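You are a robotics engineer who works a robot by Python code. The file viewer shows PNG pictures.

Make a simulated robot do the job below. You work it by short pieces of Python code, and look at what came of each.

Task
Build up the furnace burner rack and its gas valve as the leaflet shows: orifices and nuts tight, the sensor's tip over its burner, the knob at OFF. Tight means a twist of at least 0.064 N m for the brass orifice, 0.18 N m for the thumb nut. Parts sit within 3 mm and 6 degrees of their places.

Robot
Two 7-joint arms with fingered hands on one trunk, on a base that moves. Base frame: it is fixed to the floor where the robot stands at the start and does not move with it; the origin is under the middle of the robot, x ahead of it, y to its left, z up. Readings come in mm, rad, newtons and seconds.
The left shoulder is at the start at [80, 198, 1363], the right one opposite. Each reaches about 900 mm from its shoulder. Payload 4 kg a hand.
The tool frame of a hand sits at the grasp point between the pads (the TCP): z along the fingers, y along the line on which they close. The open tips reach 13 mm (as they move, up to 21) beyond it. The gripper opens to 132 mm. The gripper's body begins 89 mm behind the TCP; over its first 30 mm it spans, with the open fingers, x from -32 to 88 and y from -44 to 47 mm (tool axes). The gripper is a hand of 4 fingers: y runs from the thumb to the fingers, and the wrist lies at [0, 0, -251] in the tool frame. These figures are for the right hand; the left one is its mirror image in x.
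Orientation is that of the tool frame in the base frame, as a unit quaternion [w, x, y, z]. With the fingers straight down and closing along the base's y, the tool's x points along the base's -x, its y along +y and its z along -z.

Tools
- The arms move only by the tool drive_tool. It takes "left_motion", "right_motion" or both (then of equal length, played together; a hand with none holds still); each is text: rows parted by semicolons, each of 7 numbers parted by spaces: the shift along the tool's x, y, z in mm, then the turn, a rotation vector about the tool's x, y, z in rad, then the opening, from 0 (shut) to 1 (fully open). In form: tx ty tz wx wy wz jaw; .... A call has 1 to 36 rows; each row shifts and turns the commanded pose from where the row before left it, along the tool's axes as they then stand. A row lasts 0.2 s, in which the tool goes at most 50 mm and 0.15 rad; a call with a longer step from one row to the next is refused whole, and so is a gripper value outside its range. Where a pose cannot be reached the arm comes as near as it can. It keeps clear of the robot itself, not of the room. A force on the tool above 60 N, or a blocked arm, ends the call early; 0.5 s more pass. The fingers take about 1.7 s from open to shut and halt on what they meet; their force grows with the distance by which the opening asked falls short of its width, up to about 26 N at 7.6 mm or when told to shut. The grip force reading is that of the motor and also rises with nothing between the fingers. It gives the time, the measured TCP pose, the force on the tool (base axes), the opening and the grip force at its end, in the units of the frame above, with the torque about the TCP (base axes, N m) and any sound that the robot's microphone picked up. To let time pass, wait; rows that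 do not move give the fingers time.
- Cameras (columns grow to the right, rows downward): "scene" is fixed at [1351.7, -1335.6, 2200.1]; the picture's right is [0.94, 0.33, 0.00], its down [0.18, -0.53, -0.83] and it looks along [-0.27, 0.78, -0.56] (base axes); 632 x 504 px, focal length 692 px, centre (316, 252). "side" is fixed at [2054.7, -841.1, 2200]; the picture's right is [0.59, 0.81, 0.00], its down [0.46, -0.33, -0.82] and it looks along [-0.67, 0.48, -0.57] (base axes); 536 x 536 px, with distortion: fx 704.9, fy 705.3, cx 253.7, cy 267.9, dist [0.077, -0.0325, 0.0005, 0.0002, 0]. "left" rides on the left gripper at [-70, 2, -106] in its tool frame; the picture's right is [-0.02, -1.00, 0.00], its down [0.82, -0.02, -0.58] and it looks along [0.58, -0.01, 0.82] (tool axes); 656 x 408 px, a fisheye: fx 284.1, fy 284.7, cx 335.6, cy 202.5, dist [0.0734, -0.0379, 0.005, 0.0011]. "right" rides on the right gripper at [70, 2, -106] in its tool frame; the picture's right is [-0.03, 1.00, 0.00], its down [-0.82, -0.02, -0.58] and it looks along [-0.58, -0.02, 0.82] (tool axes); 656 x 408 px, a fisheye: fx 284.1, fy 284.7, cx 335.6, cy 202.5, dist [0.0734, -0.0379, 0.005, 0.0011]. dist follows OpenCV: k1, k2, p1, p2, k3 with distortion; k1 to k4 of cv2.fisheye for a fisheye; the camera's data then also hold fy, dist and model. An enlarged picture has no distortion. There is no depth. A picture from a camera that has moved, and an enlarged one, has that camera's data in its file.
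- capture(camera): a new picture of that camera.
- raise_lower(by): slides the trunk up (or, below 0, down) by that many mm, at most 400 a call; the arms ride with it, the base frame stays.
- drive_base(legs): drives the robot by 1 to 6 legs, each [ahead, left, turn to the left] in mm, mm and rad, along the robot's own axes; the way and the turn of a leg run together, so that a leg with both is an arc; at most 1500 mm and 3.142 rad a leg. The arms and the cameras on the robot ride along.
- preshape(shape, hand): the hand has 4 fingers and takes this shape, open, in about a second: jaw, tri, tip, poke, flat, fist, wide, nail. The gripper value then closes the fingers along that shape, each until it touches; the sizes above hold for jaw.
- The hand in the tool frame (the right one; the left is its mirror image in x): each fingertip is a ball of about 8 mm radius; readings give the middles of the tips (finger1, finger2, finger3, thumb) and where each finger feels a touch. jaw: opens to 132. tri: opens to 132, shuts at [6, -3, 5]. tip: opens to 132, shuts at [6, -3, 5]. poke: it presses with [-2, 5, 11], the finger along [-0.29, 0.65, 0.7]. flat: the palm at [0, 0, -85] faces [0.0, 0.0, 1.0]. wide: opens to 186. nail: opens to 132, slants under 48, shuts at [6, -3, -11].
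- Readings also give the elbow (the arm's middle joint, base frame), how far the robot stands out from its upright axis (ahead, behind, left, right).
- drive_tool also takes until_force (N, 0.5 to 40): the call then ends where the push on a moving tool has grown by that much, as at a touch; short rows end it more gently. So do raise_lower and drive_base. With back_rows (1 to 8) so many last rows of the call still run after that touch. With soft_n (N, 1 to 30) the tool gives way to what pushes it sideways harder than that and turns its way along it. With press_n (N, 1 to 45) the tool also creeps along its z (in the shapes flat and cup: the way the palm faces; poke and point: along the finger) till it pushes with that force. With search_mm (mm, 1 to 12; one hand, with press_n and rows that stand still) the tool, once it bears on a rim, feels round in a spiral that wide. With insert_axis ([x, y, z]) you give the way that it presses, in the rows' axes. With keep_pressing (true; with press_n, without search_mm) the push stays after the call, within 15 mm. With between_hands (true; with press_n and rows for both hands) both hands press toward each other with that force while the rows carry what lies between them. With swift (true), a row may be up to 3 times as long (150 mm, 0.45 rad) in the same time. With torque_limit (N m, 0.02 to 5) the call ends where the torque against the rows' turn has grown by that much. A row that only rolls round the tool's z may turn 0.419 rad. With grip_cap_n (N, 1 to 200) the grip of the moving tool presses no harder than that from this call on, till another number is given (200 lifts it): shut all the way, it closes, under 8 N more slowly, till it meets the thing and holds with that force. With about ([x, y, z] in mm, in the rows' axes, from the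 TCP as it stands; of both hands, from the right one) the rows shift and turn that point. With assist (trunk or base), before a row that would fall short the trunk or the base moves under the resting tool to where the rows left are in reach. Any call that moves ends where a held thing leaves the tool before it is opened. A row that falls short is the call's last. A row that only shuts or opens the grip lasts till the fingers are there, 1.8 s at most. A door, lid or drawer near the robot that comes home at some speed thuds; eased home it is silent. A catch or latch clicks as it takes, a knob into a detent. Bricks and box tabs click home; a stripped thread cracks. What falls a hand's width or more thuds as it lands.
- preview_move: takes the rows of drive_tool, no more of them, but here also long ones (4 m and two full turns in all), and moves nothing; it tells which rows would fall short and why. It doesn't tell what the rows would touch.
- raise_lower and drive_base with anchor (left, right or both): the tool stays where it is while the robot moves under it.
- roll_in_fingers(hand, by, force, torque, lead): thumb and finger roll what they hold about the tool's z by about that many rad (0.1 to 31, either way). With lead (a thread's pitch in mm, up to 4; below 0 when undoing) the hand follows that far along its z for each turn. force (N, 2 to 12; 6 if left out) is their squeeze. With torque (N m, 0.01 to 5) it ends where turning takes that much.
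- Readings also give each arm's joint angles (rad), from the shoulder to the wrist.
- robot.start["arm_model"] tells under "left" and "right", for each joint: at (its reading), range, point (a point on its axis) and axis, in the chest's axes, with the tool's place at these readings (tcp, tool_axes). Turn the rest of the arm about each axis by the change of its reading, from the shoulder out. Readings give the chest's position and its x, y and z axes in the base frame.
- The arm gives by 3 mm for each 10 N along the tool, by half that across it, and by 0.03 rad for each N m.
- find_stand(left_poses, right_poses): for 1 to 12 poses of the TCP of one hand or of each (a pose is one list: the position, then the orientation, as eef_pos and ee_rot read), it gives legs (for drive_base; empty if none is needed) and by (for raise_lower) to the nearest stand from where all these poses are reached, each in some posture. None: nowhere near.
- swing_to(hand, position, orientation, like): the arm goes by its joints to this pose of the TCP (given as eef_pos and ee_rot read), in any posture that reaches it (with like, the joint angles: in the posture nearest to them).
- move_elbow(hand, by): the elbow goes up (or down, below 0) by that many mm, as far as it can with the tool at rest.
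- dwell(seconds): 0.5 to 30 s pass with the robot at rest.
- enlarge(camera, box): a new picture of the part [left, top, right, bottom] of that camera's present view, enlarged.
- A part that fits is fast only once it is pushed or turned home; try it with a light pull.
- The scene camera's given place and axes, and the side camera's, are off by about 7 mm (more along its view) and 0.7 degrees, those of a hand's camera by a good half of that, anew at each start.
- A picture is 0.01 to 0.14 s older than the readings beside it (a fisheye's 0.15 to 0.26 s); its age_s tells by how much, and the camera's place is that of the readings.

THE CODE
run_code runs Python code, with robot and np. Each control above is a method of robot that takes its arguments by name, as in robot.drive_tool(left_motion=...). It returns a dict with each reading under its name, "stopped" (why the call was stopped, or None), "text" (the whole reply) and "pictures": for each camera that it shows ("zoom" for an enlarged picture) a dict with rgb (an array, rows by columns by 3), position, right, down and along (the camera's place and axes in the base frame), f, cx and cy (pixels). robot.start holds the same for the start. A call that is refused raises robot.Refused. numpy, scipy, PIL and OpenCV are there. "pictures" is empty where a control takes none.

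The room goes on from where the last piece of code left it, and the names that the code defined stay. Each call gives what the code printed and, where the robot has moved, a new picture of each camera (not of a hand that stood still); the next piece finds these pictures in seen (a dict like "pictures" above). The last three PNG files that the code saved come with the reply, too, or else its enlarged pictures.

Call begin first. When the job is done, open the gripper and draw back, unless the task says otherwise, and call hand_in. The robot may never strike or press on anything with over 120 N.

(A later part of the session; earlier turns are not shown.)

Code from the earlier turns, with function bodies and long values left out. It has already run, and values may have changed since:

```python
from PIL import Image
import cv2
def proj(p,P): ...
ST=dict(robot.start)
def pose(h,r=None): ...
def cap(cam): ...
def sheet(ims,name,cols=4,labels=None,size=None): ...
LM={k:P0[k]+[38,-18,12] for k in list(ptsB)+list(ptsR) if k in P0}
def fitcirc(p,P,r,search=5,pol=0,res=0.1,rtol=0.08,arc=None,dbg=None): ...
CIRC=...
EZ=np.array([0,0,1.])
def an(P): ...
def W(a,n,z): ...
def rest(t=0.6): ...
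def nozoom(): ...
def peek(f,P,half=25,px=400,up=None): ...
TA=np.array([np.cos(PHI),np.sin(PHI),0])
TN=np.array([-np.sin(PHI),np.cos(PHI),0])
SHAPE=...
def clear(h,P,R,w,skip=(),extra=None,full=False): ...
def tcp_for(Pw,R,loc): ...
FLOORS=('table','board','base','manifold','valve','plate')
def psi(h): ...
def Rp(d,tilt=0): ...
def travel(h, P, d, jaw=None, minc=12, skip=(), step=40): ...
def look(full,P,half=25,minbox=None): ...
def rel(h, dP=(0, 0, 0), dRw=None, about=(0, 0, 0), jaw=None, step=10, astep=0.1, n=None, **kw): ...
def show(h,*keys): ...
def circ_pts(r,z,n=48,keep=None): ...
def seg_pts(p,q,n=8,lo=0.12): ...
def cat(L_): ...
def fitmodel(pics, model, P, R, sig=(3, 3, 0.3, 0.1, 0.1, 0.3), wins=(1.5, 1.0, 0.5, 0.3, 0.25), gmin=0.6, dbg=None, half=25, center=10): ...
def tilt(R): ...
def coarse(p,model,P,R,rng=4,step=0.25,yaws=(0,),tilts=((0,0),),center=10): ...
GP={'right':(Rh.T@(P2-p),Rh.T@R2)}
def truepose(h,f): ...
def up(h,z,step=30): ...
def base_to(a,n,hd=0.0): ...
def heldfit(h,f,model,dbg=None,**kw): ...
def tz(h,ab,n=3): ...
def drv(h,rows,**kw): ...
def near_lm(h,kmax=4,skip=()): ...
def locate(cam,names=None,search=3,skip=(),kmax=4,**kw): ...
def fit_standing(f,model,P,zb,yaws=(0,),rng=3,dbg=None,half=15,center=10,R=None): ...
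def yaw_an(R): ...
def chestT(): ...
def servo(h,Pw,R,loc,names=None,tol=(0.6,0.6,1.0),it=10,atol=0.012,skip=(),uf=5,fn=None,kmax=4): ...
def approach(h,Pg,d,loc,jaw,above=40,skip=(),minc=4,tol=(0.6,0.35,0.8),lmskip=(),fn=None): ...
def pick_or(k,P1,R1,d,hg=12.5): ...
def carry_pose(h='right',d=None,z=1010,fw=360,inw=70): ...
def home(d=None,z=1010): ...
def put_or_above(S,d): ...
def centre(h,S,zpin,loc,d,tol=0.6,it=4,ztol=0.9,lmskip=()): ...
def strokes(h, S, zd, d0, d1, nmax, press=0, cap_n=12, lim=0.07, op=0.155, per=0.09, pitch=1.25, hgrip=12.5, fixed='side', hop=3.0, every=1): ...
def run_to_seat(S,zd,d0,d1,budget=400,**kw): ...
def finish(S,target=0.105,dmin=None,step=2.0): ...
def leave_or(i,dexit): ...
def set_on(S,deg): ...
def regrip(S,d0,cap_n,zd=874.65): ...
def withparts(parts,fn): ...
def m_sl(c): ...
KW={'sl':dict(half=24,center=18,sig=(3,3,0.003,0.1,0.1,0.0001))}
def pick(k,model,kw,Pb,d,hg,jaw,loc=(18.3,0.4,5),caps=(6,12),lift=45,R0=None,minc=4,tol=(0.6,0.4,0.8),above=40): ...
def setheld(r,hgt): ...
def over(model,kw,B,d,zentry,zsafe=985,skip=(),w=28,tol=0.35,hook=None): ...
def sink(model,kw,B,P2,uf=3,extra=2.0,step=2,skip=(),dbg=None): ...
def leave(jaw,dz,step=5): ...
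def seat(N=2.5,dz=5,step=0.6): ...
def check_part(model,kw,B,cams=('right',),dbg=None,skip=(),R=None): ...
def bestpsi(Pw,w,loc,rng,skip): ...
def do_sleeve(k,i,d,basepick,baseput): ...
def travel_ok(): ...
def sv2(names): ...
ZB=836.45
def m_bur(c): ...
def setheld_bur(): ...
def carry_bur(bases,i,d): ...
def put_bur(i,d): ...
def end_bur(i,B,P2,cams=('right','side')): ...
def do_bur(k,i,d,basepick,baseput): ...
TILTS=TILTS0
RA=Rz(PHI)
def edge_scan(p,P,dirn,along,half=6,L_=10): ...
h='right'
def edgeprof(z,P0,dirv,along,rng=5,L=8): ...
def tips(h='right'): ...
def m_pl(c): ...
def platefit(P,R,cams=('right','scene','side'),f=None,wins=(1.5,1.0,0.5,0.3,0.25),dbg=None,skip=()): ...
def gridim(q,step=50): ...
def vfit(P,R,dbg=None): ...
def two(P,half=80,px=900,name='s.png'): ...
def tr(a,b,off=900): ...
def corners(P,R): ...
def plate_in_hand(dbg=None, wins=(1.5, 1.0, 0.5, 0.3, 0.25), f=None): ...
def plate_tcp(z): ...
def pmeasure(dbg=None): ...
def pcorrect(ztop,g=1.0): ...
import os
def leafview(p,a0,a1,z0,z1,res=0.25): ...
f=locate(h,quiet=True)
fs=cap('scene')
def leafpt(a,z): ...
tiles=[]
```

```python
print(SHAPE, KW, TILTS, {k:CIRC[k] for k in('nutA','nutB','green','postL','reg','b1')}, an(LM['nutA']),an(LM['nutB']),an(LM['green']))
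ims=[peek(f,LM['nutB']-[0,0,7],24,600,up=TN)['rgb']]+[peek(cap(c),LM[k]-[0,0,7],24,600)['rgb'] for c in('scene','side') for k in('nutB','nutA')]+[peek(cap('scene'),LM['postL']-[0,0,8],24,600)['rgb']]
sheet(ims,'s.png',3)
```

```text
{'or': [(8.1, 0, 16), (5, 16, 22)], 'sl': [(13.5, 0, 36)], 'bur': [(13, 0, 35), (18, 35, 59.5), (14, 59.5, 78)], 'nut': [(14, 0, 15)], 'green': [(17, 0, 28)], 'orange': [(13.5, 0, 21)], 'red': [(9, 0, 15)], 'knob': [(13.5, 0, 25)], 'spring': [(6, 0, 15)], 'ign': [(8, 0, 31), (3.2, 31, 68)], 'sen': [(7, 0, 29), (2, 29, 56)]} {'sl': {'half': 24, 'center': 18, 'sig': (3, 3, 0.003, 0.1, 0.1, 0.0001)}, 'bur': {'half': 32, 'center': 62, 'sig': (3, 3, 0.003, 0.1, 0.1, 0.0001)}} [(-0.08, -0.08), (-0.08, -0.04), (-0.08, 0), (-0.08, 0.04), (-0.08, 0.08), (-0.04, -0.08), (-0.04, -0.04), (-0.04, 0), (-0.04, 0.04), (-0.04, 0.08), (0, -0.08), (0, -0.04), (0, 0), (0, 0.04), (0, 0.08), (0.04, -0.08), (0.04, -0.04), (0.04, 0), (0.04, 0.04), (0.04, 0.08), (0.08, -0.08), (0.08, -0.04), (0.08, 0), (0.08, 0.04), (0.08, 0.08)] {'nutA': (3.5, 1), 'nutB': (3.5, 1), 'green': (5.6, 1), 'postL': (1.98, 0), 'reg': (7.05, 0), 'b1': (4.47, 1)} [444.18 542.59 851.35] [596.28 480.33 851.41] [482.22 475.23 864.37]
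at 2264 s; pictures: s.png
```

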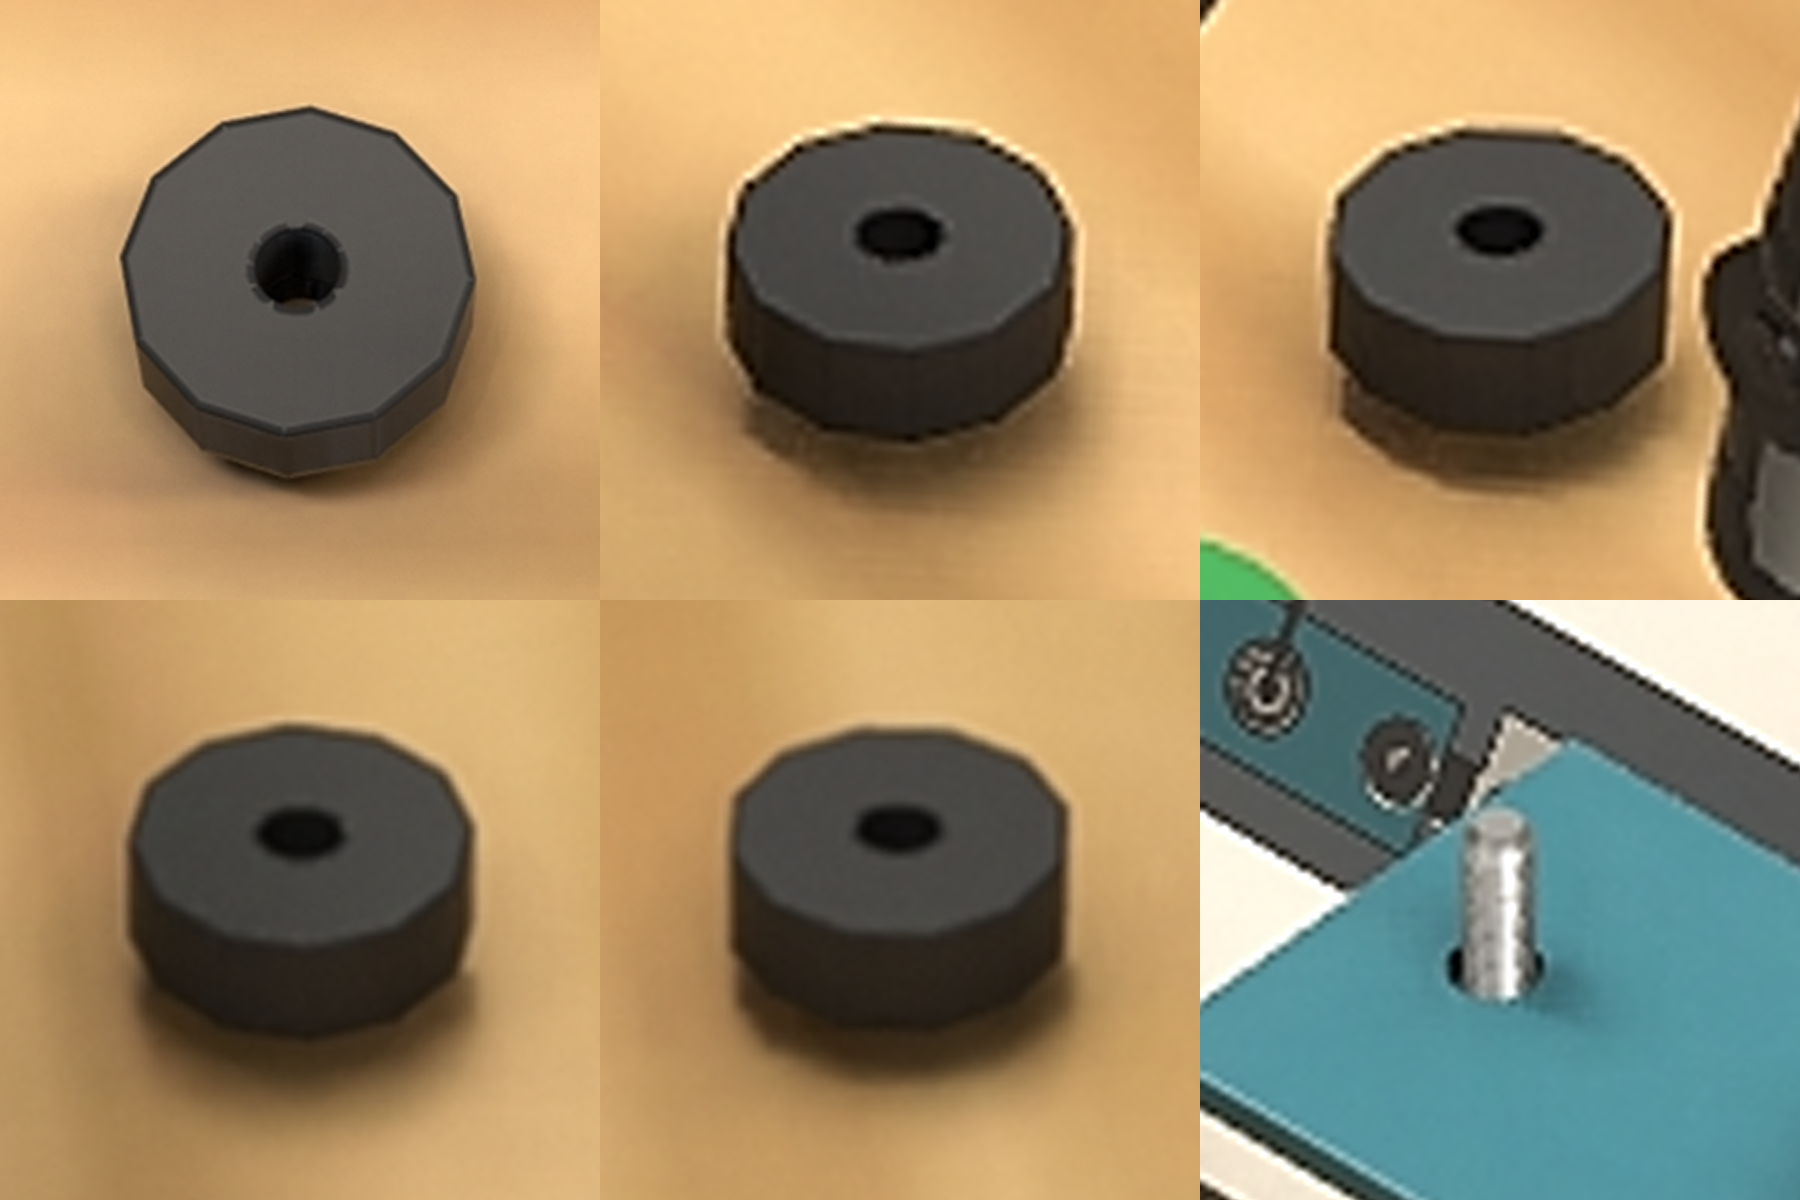

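```python
fs=cap('scene'); fd=cap('side'); ims=[];lab=[]
for i,a in enumerate((404,470,536,602)):
    P=W(a,603.4,ZB); res=[]
    for c,ff in(('scene',fs),('side',fd)):
        z=look(ff,P,16); dd=[]; o=fitcirc(z,P,8.2,3,1,res=0.1,rtol=0.15,dbg=dd)
        if o is not None: res.append(o); ims.append(dd[0]); lab.append('%d %s'%(a,c)); print(a,c,an(o['C']),'r %.2f frac %.2f rms %.2f sc %.1f'%(o['r'],o['frac'],o['rms'],o['sc']))
sheet(ims,'s.png',4,lab,size=400)
def m_nut(c):
    Rv=13.95; L_=[circ_pts(3.5,15,24)]
    V=lambda k,z:(Rv*np.cos(np.pi/6*(k+0.5)),Rv*np.sin(np.pi/6*(k+0.5)),z)
    for k in range(12):
        L_.append(seg_pts(V(k-1,15),V(k,15),6,0.15)); nrm=np.array([np.cos(np.pi/6*k),np.sin(np.pi/6*k)])
        if nrm@(c[:2]-13.5*nrm)>0.3*np.linalg.norm(c[:2]): L_.append(seg_pts(V(k-1,NZ0),V(k,NZ0),6,0.15))
    return cat(L_)
NZ0=6
KW['nut']=dict(half=19,center=11,sig=(3,3,0.003,0.1,0.1,0.3))
ims=[]
Pn,Rn,inl=fit_standing(f,m_nut,LM['nutB'],ZB,yaws=np.radians(np.arange(-15,15,2.5)),dbg=ims,half=19,center=11); print(an(Pn),yaw_an(Rn) if callable(yaw_an) else '',inl)
for ff in(fs,fd):
    P_,R_,inl=fit_standing(ff,m_nut,LM['nutB'],ZB,dbg=ims,half=19,center=11,R=Rn); print(an(P_),yaw_an(R_),inl)
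sheet(ims,'r.png',3)
```

```text
404 scene [404.13 602.4  836.45] r 8.32 frac 0.56 rms 0.09 sc 2.7
404 side [404.35 603.15 836.45] r 8.88 frac 0.85 rms 0.10 sc 3.7
470 scene [470.18 599.99 836.45] r 9.35 frac 0.36 rms 0.19 sc 1.8
470 side [470.17 603.2  836.45] r 8.92 frac 0.89 rms 0.09 sc 3.7
536 scene [536.32 603.26 836.45] r 8.92 frac 0.90 rms 0.08 sc 5.1
536 side [536.34 603.3  836.45] r 8.93 frac 0.86 rms 0.06 sc 3.8
602 scene [602.18 603.31 836.45] r 8.94 frac 0.90 rms 0.10 sc 5.1
602 side [602.1  603.27 836.45] r 8.95 frac 0.92 rms 0.08 sc 3.9
[596.14 479.77 836.46] 40.80254566406251 0.8083333333333333
[596.25 479.97 836.45] 40.99274710392622 0.8253968253968254
[596.53 479.83 836.45] 43.31733158901211 0.753968253968254
at 2264 s; pictures: s.png, r.png
```

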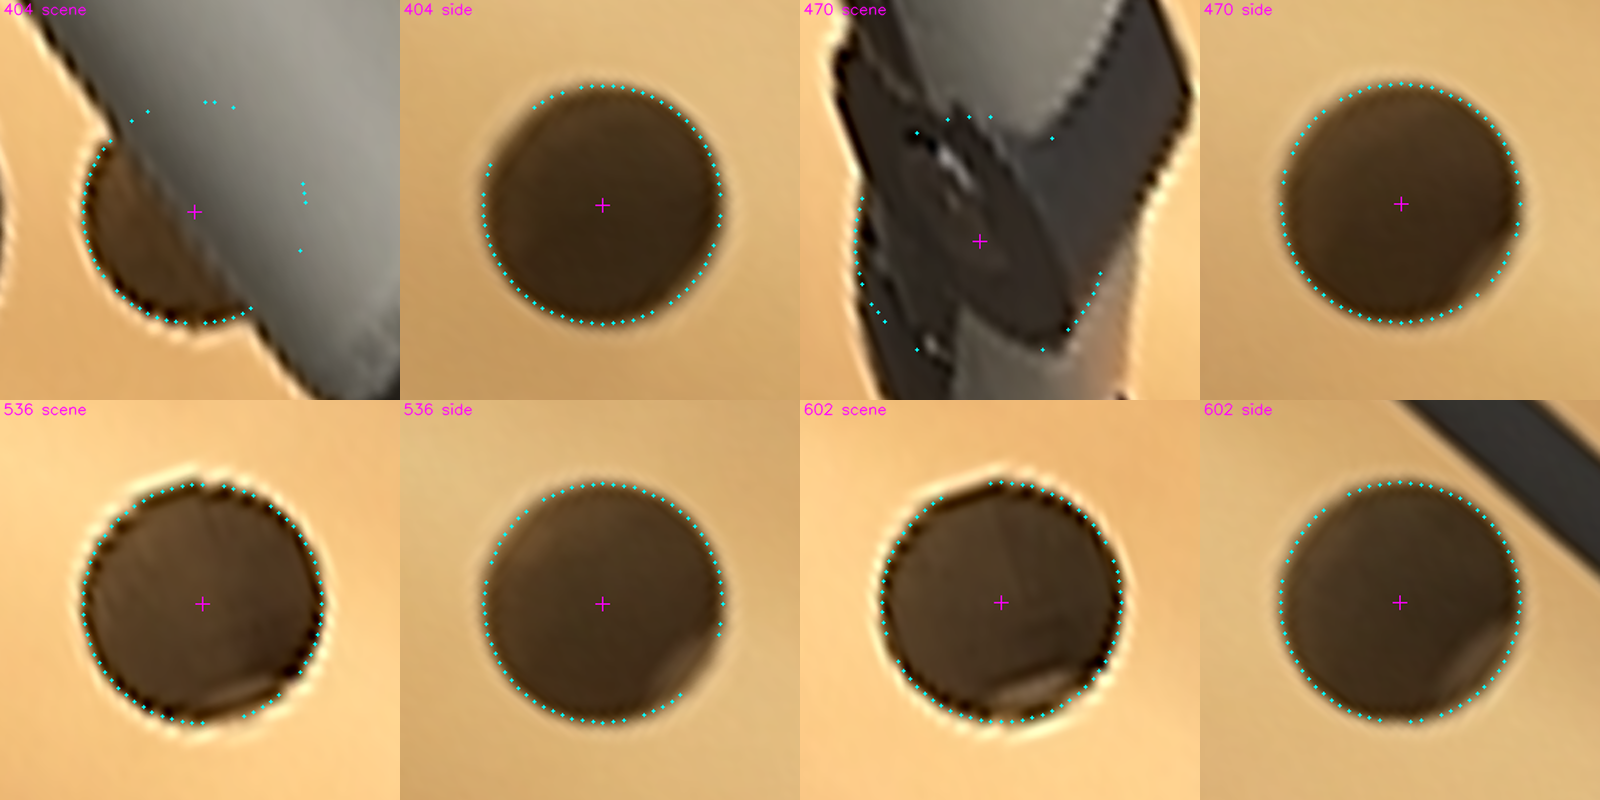

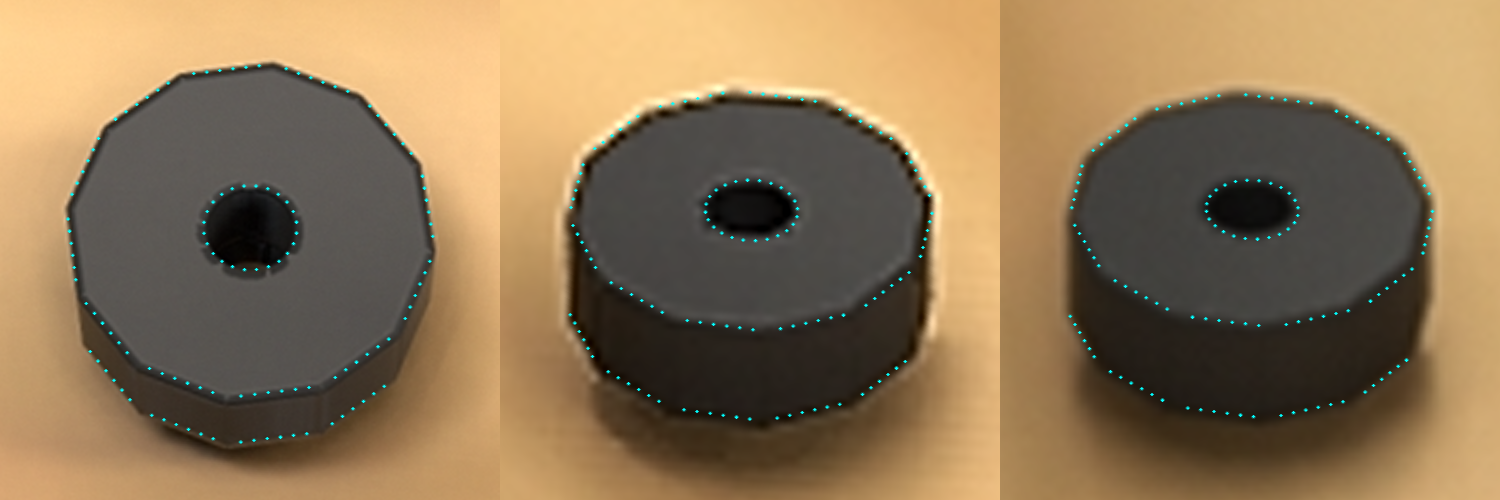

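```python
for k,(a,n) in dict(h1=(404.3,603.2),h2=(470.2,603.2),h3=(536.3,603.3),h4=(602.15,603.3)).items(): LM[k]=W(a,n,ZB); CIRC[k]=(8.93,1)
def m_nut(c):
    Rv=14.0; L_=[circ_pts(3.45,14.7,24)]
    V=lambda k,z:(Rv*np.cos(np.pi/6*(k+0.5)),Rv*np.sin(np.pi/6*(k+0.5)),z)
    for k in range(12):
        L_.append(seg_pts(V(k-1,14.6),V(k,14.6),6,0.15)); nrm=np.array([np.cos(np.pi/6*k),np.sin(np.pi/6*k)])
        if nrm@(c[:2]-13.5*nrm)>0.3*np.linalg.norm(c[:2]): L_.append(seg_pts(V(k-1,6.0),V(k,6.0),6,0.15))
    return cat(L_)
Pb=W(596.3,480.2,ZB)
print([(d,round(float(clear(h,tcp_for(Pb+[0,0,11],Rp(d),(18.3,0.4,5)),Rp(d),38,skip=FLOORS+('nutB',))[1]),1)) for d in(10.9,40.9,70.9,100.9)])
ims=pick('nutB',m_nut,KW['nut'],Pb,70.9,11.3,0.28,caps=(5,10),R0=Rn,minc=4)
show(h,'fingertips'); sheet(ims,'s.png',2)
```

```text
[(10.9, 0.7), (40.9, -3.3), (70.9, 8.6), (100.9, 13.3)]
  descent clearance ('orange', np.float64(9.082317799313472))
  servo it 1 e(tool) [ 0.77  0.88 -0.25] ang [-4.57 -1.09  1.52] n 4 OK
  servo it 1 e(tool) [-0.52 -0.15 -0.05] ang [-4.88 -1.28  2.56] n 2 OK
  before grip [17.4   0.28 16.26] inl 0.81
   force [0.0, 0.8, -0.3] | ft_torque [0.0, -0.02, -0.02] | grip_width 14.2 | gripper_force 10.1 | tcp [579.89 484.85 851.  ] psi 70.7
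   > right_mean force: [-0.54, -0.36, -0.15]
   > right_touch: [[17.8, 14.2, 4.4], -, -, [18.7, -13.1, 4.6]]
   > stops so far: 2, the hardest at 62 N
  held: at [594.68 480.52 881.26] tilt [-0.07  0.71] inl 0.67 tool [17.14  0.98 16.26]
   force [1.1, -0.5, 0.3] | ft_torque [-0.03, -0.01, 0.0] | grip_width 14.2 | gripper_force 10.0 | fingertips [[17.6, 19.6, 4.5], [-18.5, 5.6, 3.2], [-17.8, -5.1, 4.0], [18.4, -17.8, 4.7]] | tcp [579.2  486.53 895.6 ] psi 70.7
   > right_mean force: [-0.05, 0.29, -0.17]
   > right_touch: [[18.4, 14.3, 4.9], -, -, [18.9, -13.3, 5.9]]
   > stops so far: 2, the hardest at 62 N
at 2277 s; pictures: scene, right, side, s.png
```

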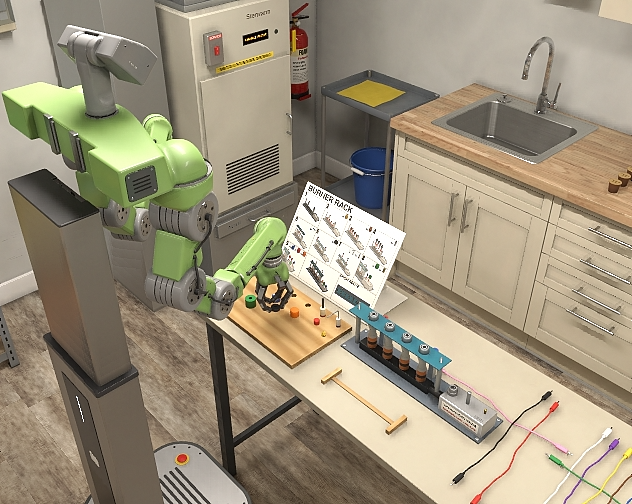

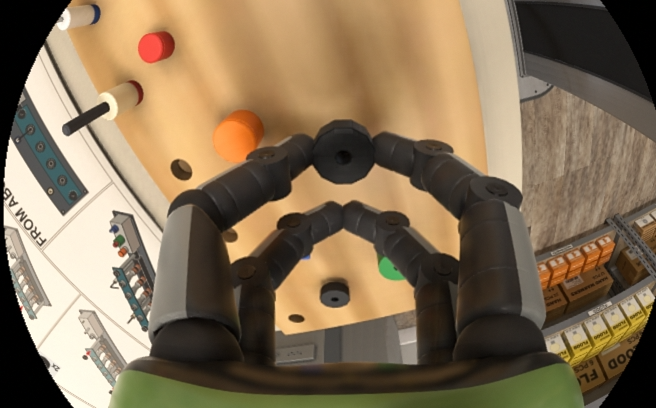

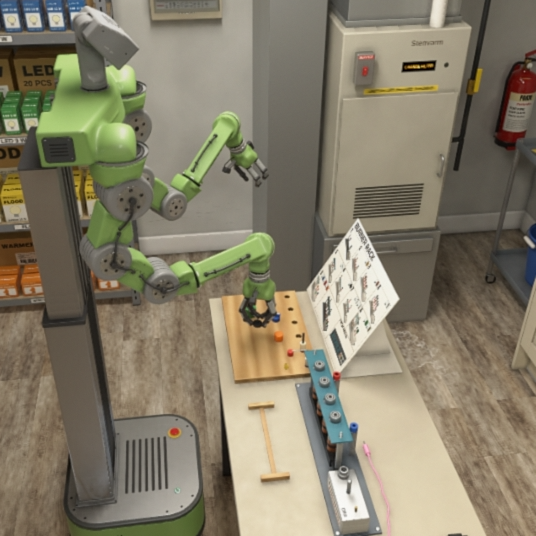

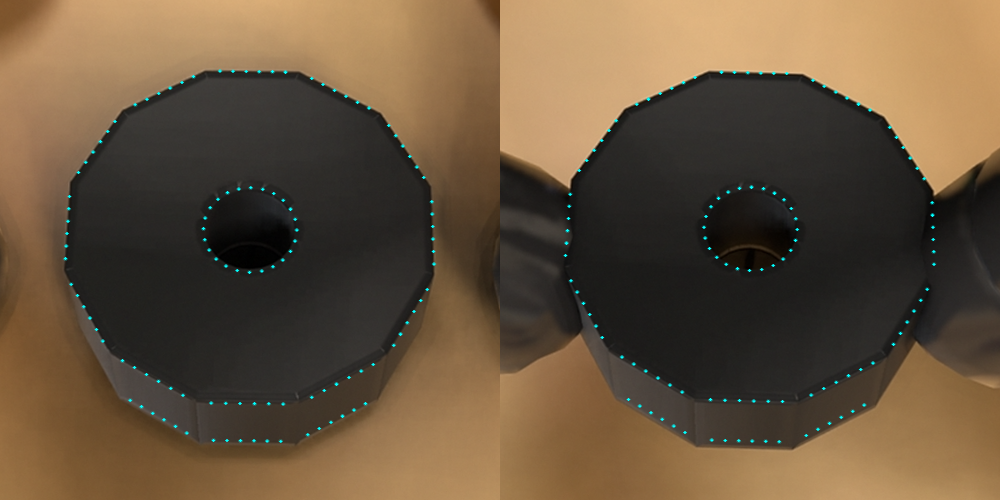

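```python
GP[h][0][2]-=1.0
f=locate(h,quiet=True); p,Rh=truepose(h,f); print(f['n'])
ims=[]
kwf=dict(half=19,center=11,sig=(3,3,1.0,0.1,0.1,0.3))
P2,R2,inl=heldfit(h,f,m_nut,ims,tilts=TILTS,**kwf)
pics=[look(ff,P2+[0,0,11],24) for ff in(f,cap('scene'),cap('side'))]
P3,R3,inl=fitmodel(pics,m_nut,P2,R2,sig=(2,2,2,0.1,0.1,0.2),wins=(1.0,0.6,0.4,0.3),dbg=ims,half=19,center=11); print(an(P3),tilt(R3),inl,Rh.T@(P3-p))
sheet(ims,'s.png',4,size=480)
```

```text
3
  held: at [596.28 480.09 883.39] tilt [-2.63  0.94] inl 0.81 tool [18.79  0.85 14.14]
[595.2  480.45 881.51] [-1.28  1.1 ] 0.6010928961748634 [17.65  0.88 16.02]
at 2277 s; pictures: s.png
```

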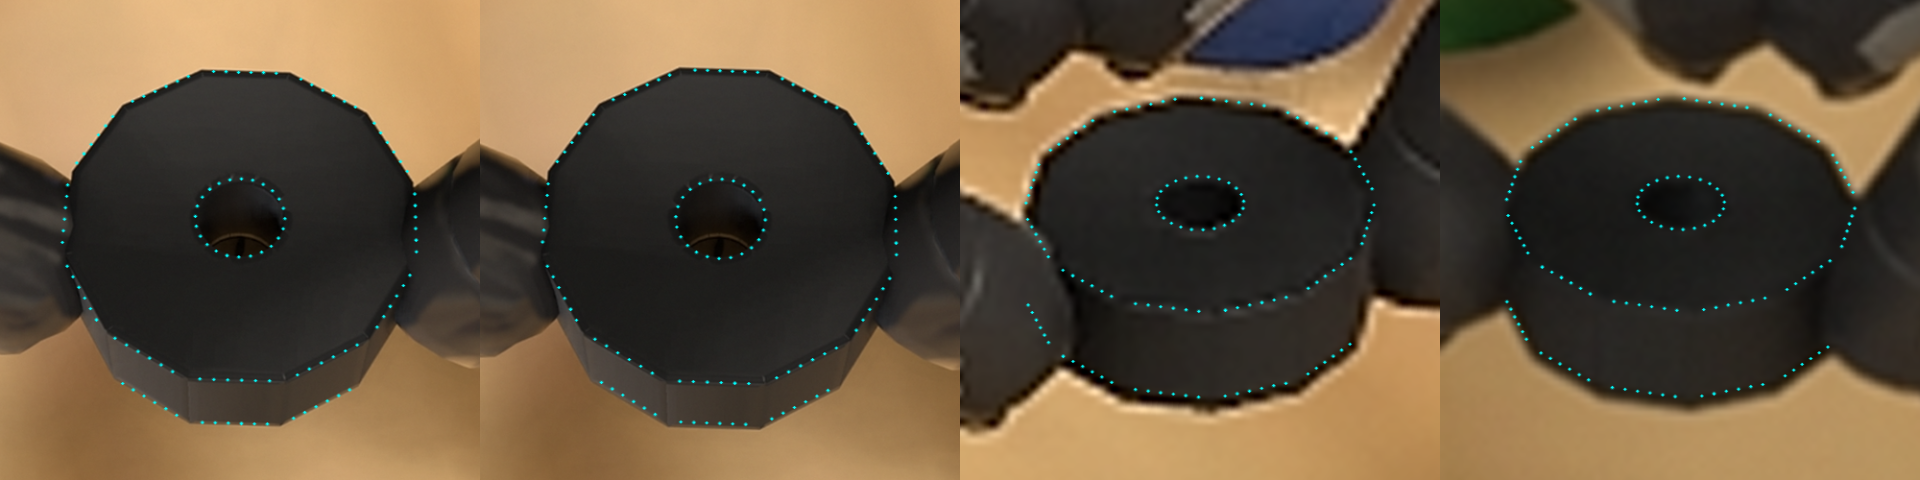

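```python
def mk_nut(zl,Rv=14.0,zt=14.6):
    def m(c):
        L_=[circ_pts(3.45,14.6,24)]
        V=lambda k,z:(Rv*np.cos(np.pi/6*(k+0.5)),Rv*np.sin(np.pi/6*(k+0.5)),z)
        for k in range(12):
            L_.append(seg_pts(V(k-1,zt),V(k,zt),6,0.15)); nrm=np.array([np.cos(np.pi/6*k),np.sin(np.pi/6*k)])
            if nrm@(c[:2]-13.5*nrm)>0.3*np.linalg.norm(c[:2]): L_.append(seg_pts(V(k-1,zl),V(k,zl),6,0.15))
        return cat(L_)
    return m
for zl in(5.8,5.4,5.0,4.6):
    for Rv_ in(14.0,14.1):
        m=mk_nut(zl,Rv_)
        Pa,Ra,ia=fitmodel(pics,m,P3,R3,sig=(2,2,2,0.1,0.1,0.2),wins=(0.8,0.5,0.3,0.25),half=19,center=11)
        Pb_,Rb,ib=fitmodel(pics[:1],m,P3,R3,sig=(2,2,2,0.1,0.1,0.2),wins=(0.8,0.5,0.3,0.25),half=19,center=11)
        print(zl,Rv_,'all',Rh.T@(Pa-p),tilt(Ra),'%.2f'%ia,'hand',Rh.T@(Pb_-p),tilt(Rb),'%.2f'%ib)
nozoom()
```

```text
5.8 14.0 all [17.68  0.83 16.03] [-1.4   1.04] 0.62 hand [18.54  0.87 14.6 ] [-2.33  1.25] 0.81
5.8 14.1 all [17.77  0.89 16.07] [-1.89  1.31] 0.66 hand [18.16  0.9  15.39] [-2.3   1.42] 0.80
5.4 14.0 all [17.72  0.79 16.04] [-1.54  0.95] 0.72 hand [18.1   0.92 15.15] [-1.59  1.32] 0.78
5.4 14.1 all [17.66  0.91 16.13] [-1.65  1.34] 0.77 hand [17.78  0.92 15.88] [-1.69  1.3 ] 0.81
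5.0 14.0 all [17.6   0.89 16.02] [-1.14  1.14] 0.82 hand [17.78  0.93 15.54] [-1.07  1.15] 0.81
5.0 14.1 all [17.57  0.93 16.15] [-1.48  1.37] 0.79 hand [17.45  0.94 16.26] [-1.13  1.18] 0.80
4.6 14.0 all [17.56  0.97 15.92] [-0.93  1.4 ] 0.80 hand [17.45  0.95 15.95] [-0.55  1.02] 0.83
4.6 14.1 all [17.63  0.9  16.02] [-1.63  1.34] 0.79 hand [17.13  0.96 16.65] [-0.65  1.01] 0.83
at 2277 s; pictures: n.png
```

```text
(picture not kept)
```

```python
m_nut=mk_nut(4.9,14.03)
P2,R2,inl=fitmodel(pics,m_nut,P3,R3,sig=(2,2,2,0.1,0.1,0.2),wins=(0.8,0.5,0.3,0.25),half=19,center=11); GP[h]=(Rh.T@(P2-p),Rh.T@R2); print(GP[h][0],tilt(R2))
setheld(14,15)
up(h,1015); travel(h,W(590,490,1015),110)
base_to(720,65); base_to(720,135)
FL2=FLOORS+('topplate',)
for post in('postL','postR'):
    Pq=np.r_[LM[post][:2],952+11]
    print(post,[(d,round(float(clear(h,tcp_for(Pq,Rp(d),(18.3,0.4,5)),Rp(d),36,skip=FL2+(post,))[1]),1)) for d in range(-120,240,15)])
print(ST['right_joint angles'],psi(h),an(pose(h)[0]))
```

```text
[17.57  0.92 16.03] [-1.15  1.26]
  base [718.49  60.83   0.  ] -0.006 None
  base [715.7  141.19   0.  ] 0.007 None
postL [(-120, -10.1), (-105, -1.5), (-90, 9.9), (-75, -0.7), (-60, -10.0), (-45, -8.9), (-30, -1.0), (-15, 6.1), (0, 4.3), (15, 6.3), (30, 11.6), (45, 18.5), (60, 25.9), (75, 32.1), (90, 38.1), (105, 32.1), (120, 26.1), (135, 17.9), (150, 9.2), (165, 2.3), (180, -0.3), (195, 2.0), (210, -3.4), (225, -8.7)]
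postR [(-120, 26.1), (-105, 32.3), (-90, 38.5), (-75, 32.5), (-60, 26.4), (-45, 18.3), (-30, 9.5), (-15, 2.6), (0, 0.0), (15, 2.1), (30, -3.1), (45, -8.7), (60, -9.8), (75, -1.4), (90, 9.9), (105, -0.3), (120, -9.6), (135, -8.7), (150, -1.0), (165, 6.5), (180, 4.6), (195, 6.5), (210, 11.8), (225, 18.8)]
[-0.354, -0.541, 1.443, 0.984, 2.222, 2.419, -0.915] 110.0677415238904 [ 784.32  567.9  1013.1 ]
at 2284 s; pictures: scene, right, left, side
```

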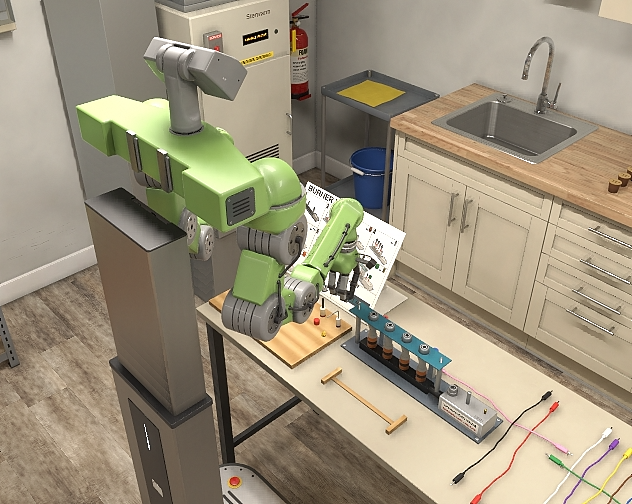

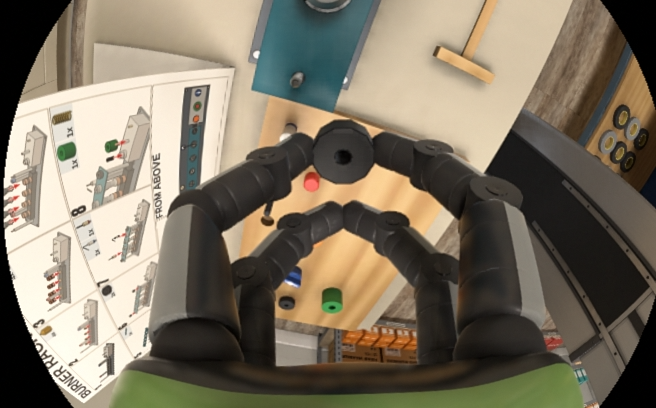

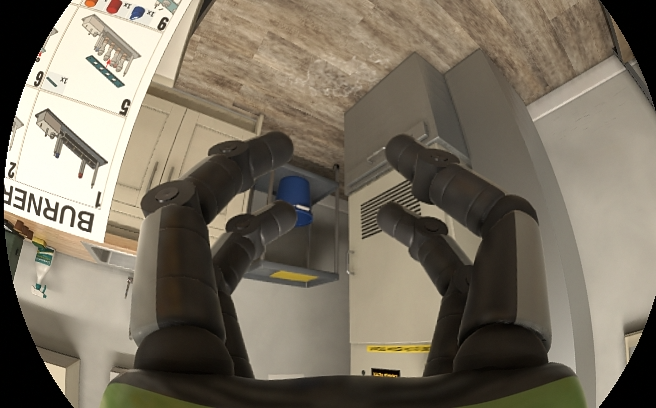

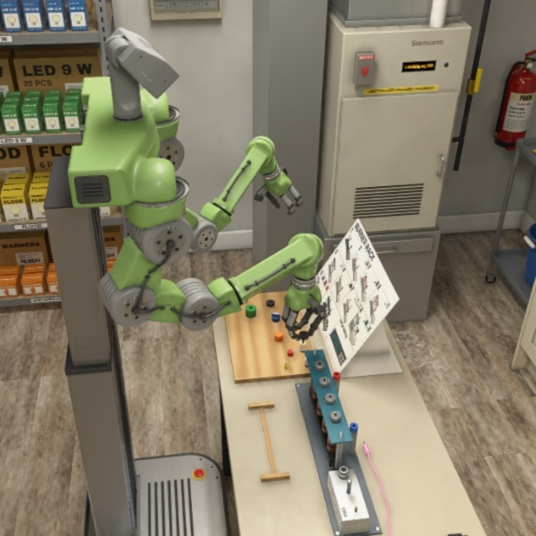

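```python
def nut3(f,P,R,dbg=None,cams=('scene','side'),usehand=True):
    pics=[look(ff,P+[0,0,11],24) for ff in([f] if usehand else [])+[cap(c) for c in cams]]
    P3,R3,inl=fitmodel(pics,m_nut,P,R,sig=(2,2,2,0.1,0.1,0.2),wins=(1.0,0.6,0.4,0.3),dbg=dbg,half=19,center=11); print('  nut3',an(P3),tilt(R3),'inl %.2f'%inl); return P3,R3
Bn=np.r_[LM['postL'][:2],952.0]
f,P2,ims=over(m_nut,KW['nut'],Bn,120,967.5,zsafe=1000,skip=('topplate','postL'),w=36)
print(near_lm(h,6,('postL',)),f['n'])
p,Rh=truepose(h,f); P3,R3=nut3(f,P2,Rh@GP[h][1],ims,usehand=False); print(an(P3-Bn))
sheet(ims,'s.png',3,size=600)
```

```text
held: at [ 812.9   600.15 1001.07] tilt [-1.61  0.22] inl 0.84 tool [17.45  0.93 16.03]
  lean [ 1.46 -0.39] clear ('b1', np.float64(24.93414541078544))
  servo it 1 e(tool) [-0.01  0.2  -0.45] ang [1.71 2.96 1.91] n 3 OK
  servo it 0 e(tool) [ 0.48 -0.37  0.77] ang [0.83 3.15 1.9 ] n 3 OK
  held: at [813.76 602.81 996.27] tilt [-0.16 -0.1 ] inl 0.85 tool [17.47  0.91 16.03]
  servo it 2 e(tool) [0.34 0.25 0.07] ang [1.99 4.28 2.12] n 3 OK
  held: at [813.64 603.36 971.08] tilt [-0.69  0.2 ] inl 0.81 tool [17.54  0.99 16.03]
['b1', 'boltBL', 'boltFL', 'green', 'nutA'] 3
  nut3 [813.86 603.32 971.46] [-0.52  0.59] inl 0.50
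[-0.1  -0.03 19.46]
at 2293 s; pictures: scene, right, side, s.png
```

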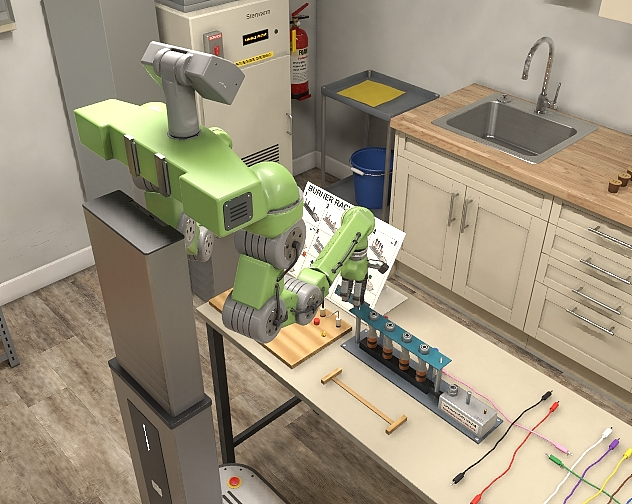

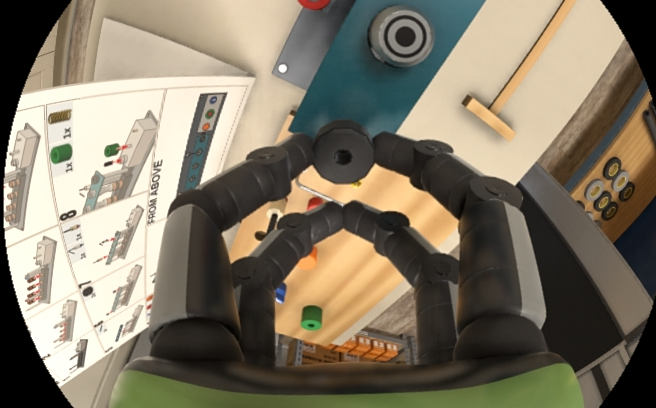

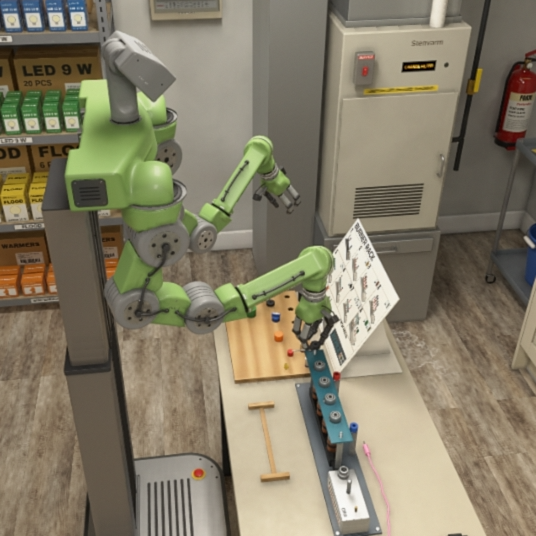

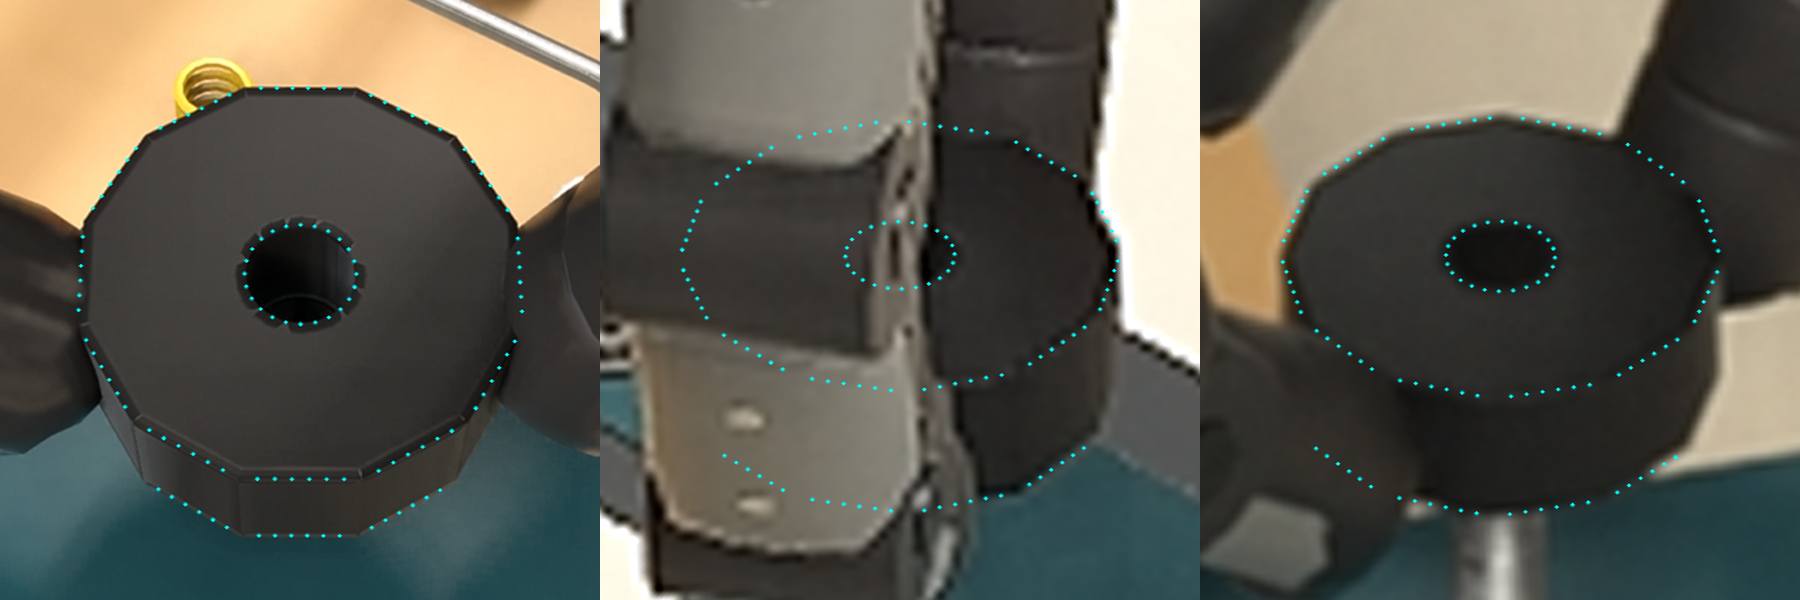

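```python
r=rel(h,[0,0,-18],step=0.8,until_force=2.0); rest(); print(an(ST['right_mean force']))
f=locate(h,quiet=True,skip=('postL',)); ims=[]; P2,R2,inl=heldfit(h,f,m_nut,ims,**KW['nut'])
P3,R3=nut3(f,P2,R2,ims,cams=('side',)); print(an(P3-Bn))
sheet(ims,'s.png',3,size=600)
```

```text
STOP: stopped in row 22 (right hand): the force on the tool changed by as much as was asked; the commanded pose now 
[ 0.48 -1.32  0.13]
  held: at [813.39 603.34 955.63] tilt [ 0.68 -0.67] inl 0.88 tool [17.36  0.84 16.03]
  nut3 [813.84 603.53 956.31] [-0.31 -0.78] inl 0.74
[-0.12  0.18  4.31]
at 2298 s; pictures: scene, right, side, s.png
```

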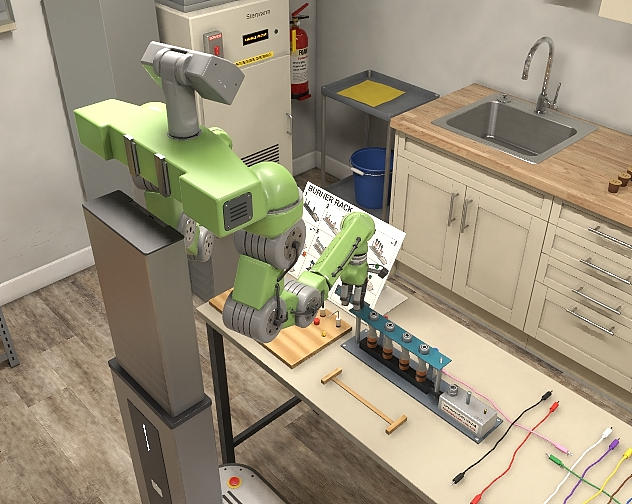

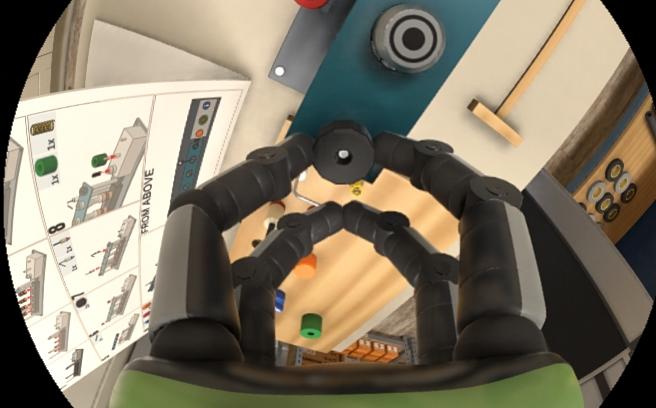

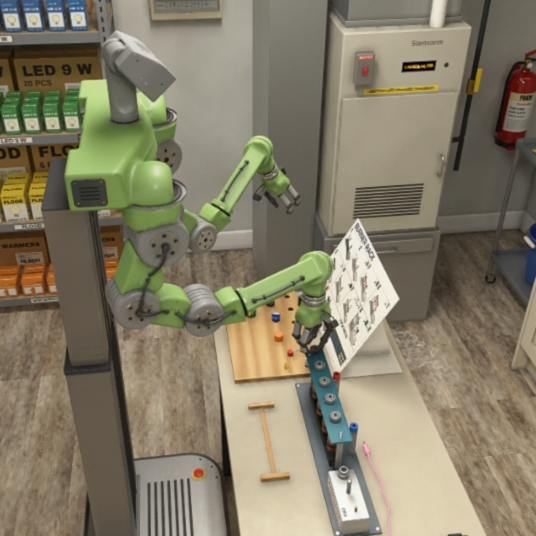

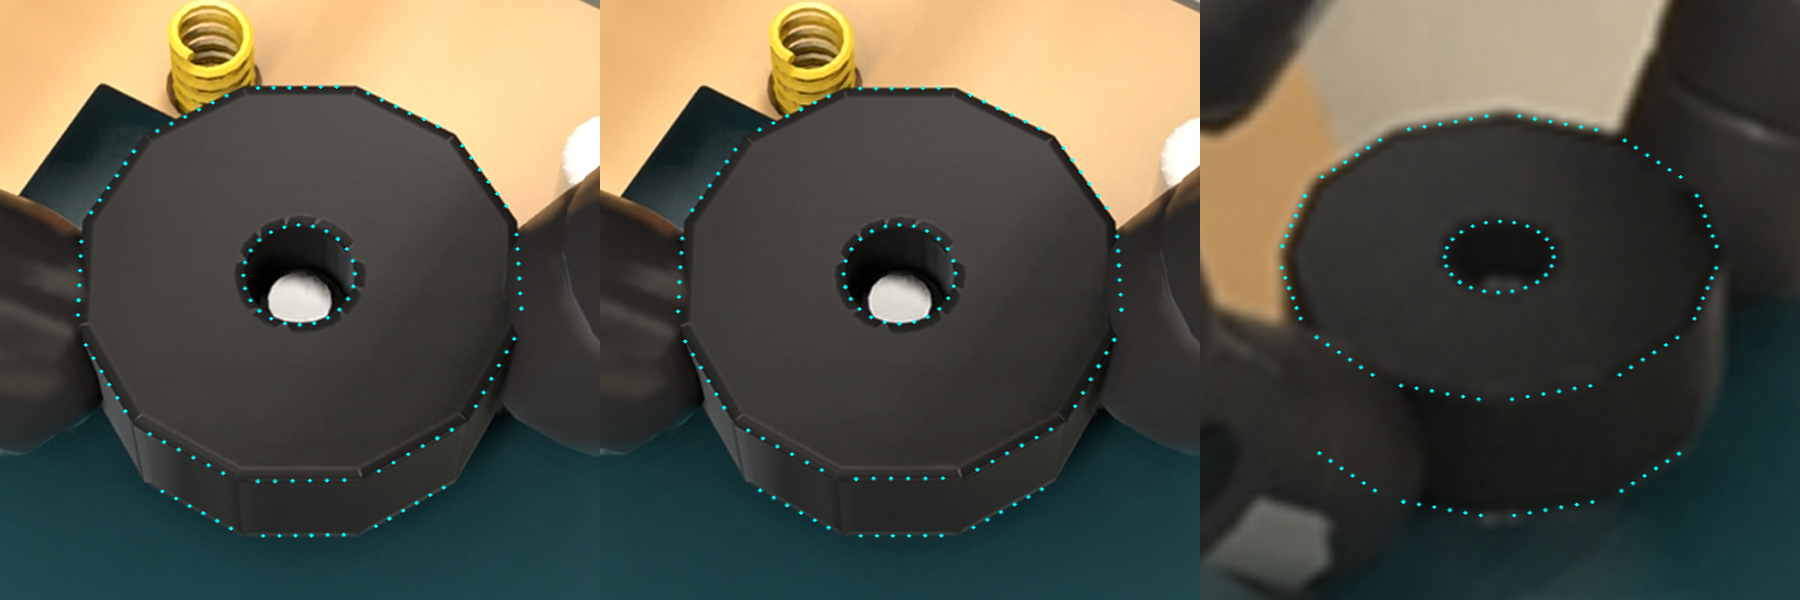

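```python
def turnv(deg,ab,jaw,per=0.09,**kw):
    ax=pose(h)[1].T@(-EZ); n=int(np.ceil(abs(np.radians(deg))/per)); w=ax*np.radians(deg)/n
    return drv(h,[[0,0,0,w[0],w[1],w[2],jaw]]*n,about=list(map(float,ab)),**kw)
def nutz(ff,S,z0,dbg=None,yaw0=None):
    P=np.r_[S[:2],z0]; z=look(ff,P+[0,0,11],24); best=None
    yaws=np.radians(np.arange(-15,15,2.0)) if yaw0 is None else np.radians(yaw0+np.arange(-6,6.1,2))
    P1,R1,sc=coarse(z,m_nut,P,RA,1.0,yaws=yaws,center=11)
    P2,R2,inl=fitmodel([z],m_nut,P,R1,sig=(0.08,0.08,2,0.004,0.004,0.1),wins=(1.2,0.8,0.5,0.3,0.25),dbg=dbg,half=19,center=11)
    return round(float(P2[2]),2),round(float(yaw_an(R2)%30),1),round(float(inl),2)
S=LM['postL']; print(nutz(cap('side'),S,956),nutz(cap('scene'),S,956))
ABN=np.array([GP[h][0][0],GP[h][0][1],GP[h][0][2]])
r=turnv(115,ABN,0,per=0.08,press_n=2.5,torque_limit=0.1); print(tz(h,ABN,2),psi(h))
f=locate(h,quiet=True,skip=('postL',)); ims=[]; P2,R2,inl=heldfit(h,f,m_nut,ims,**KW['nut']); print(f['n'],near_lm(h,6,('postL',)))
print(nutz(cap('side'),S,956,ims),nutz(cap('scene'),S,956,ims))
sheet(ims,'s.png',3,size=600)
```

```text
(956.58, 29.5, 0.72) (956.8, 29.1, 0.38)
(0.01723867210193117, array([ 0.24, -1.31,  2.73])) 5.236691622609456
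  held: at [813.98 604.25 954.52] tilt [-1.64  0.98] inl 0.66 tool [17.18  0.47 16.04]
4 ['b1', 'b2', 'b3', 'boltFL', 'boltBL', 'blueS']
(955.75, 10.7, 0.49) (956.46, 6.8, 0.63)
at 2305 s; pictures: scene, right, side, s.png
```

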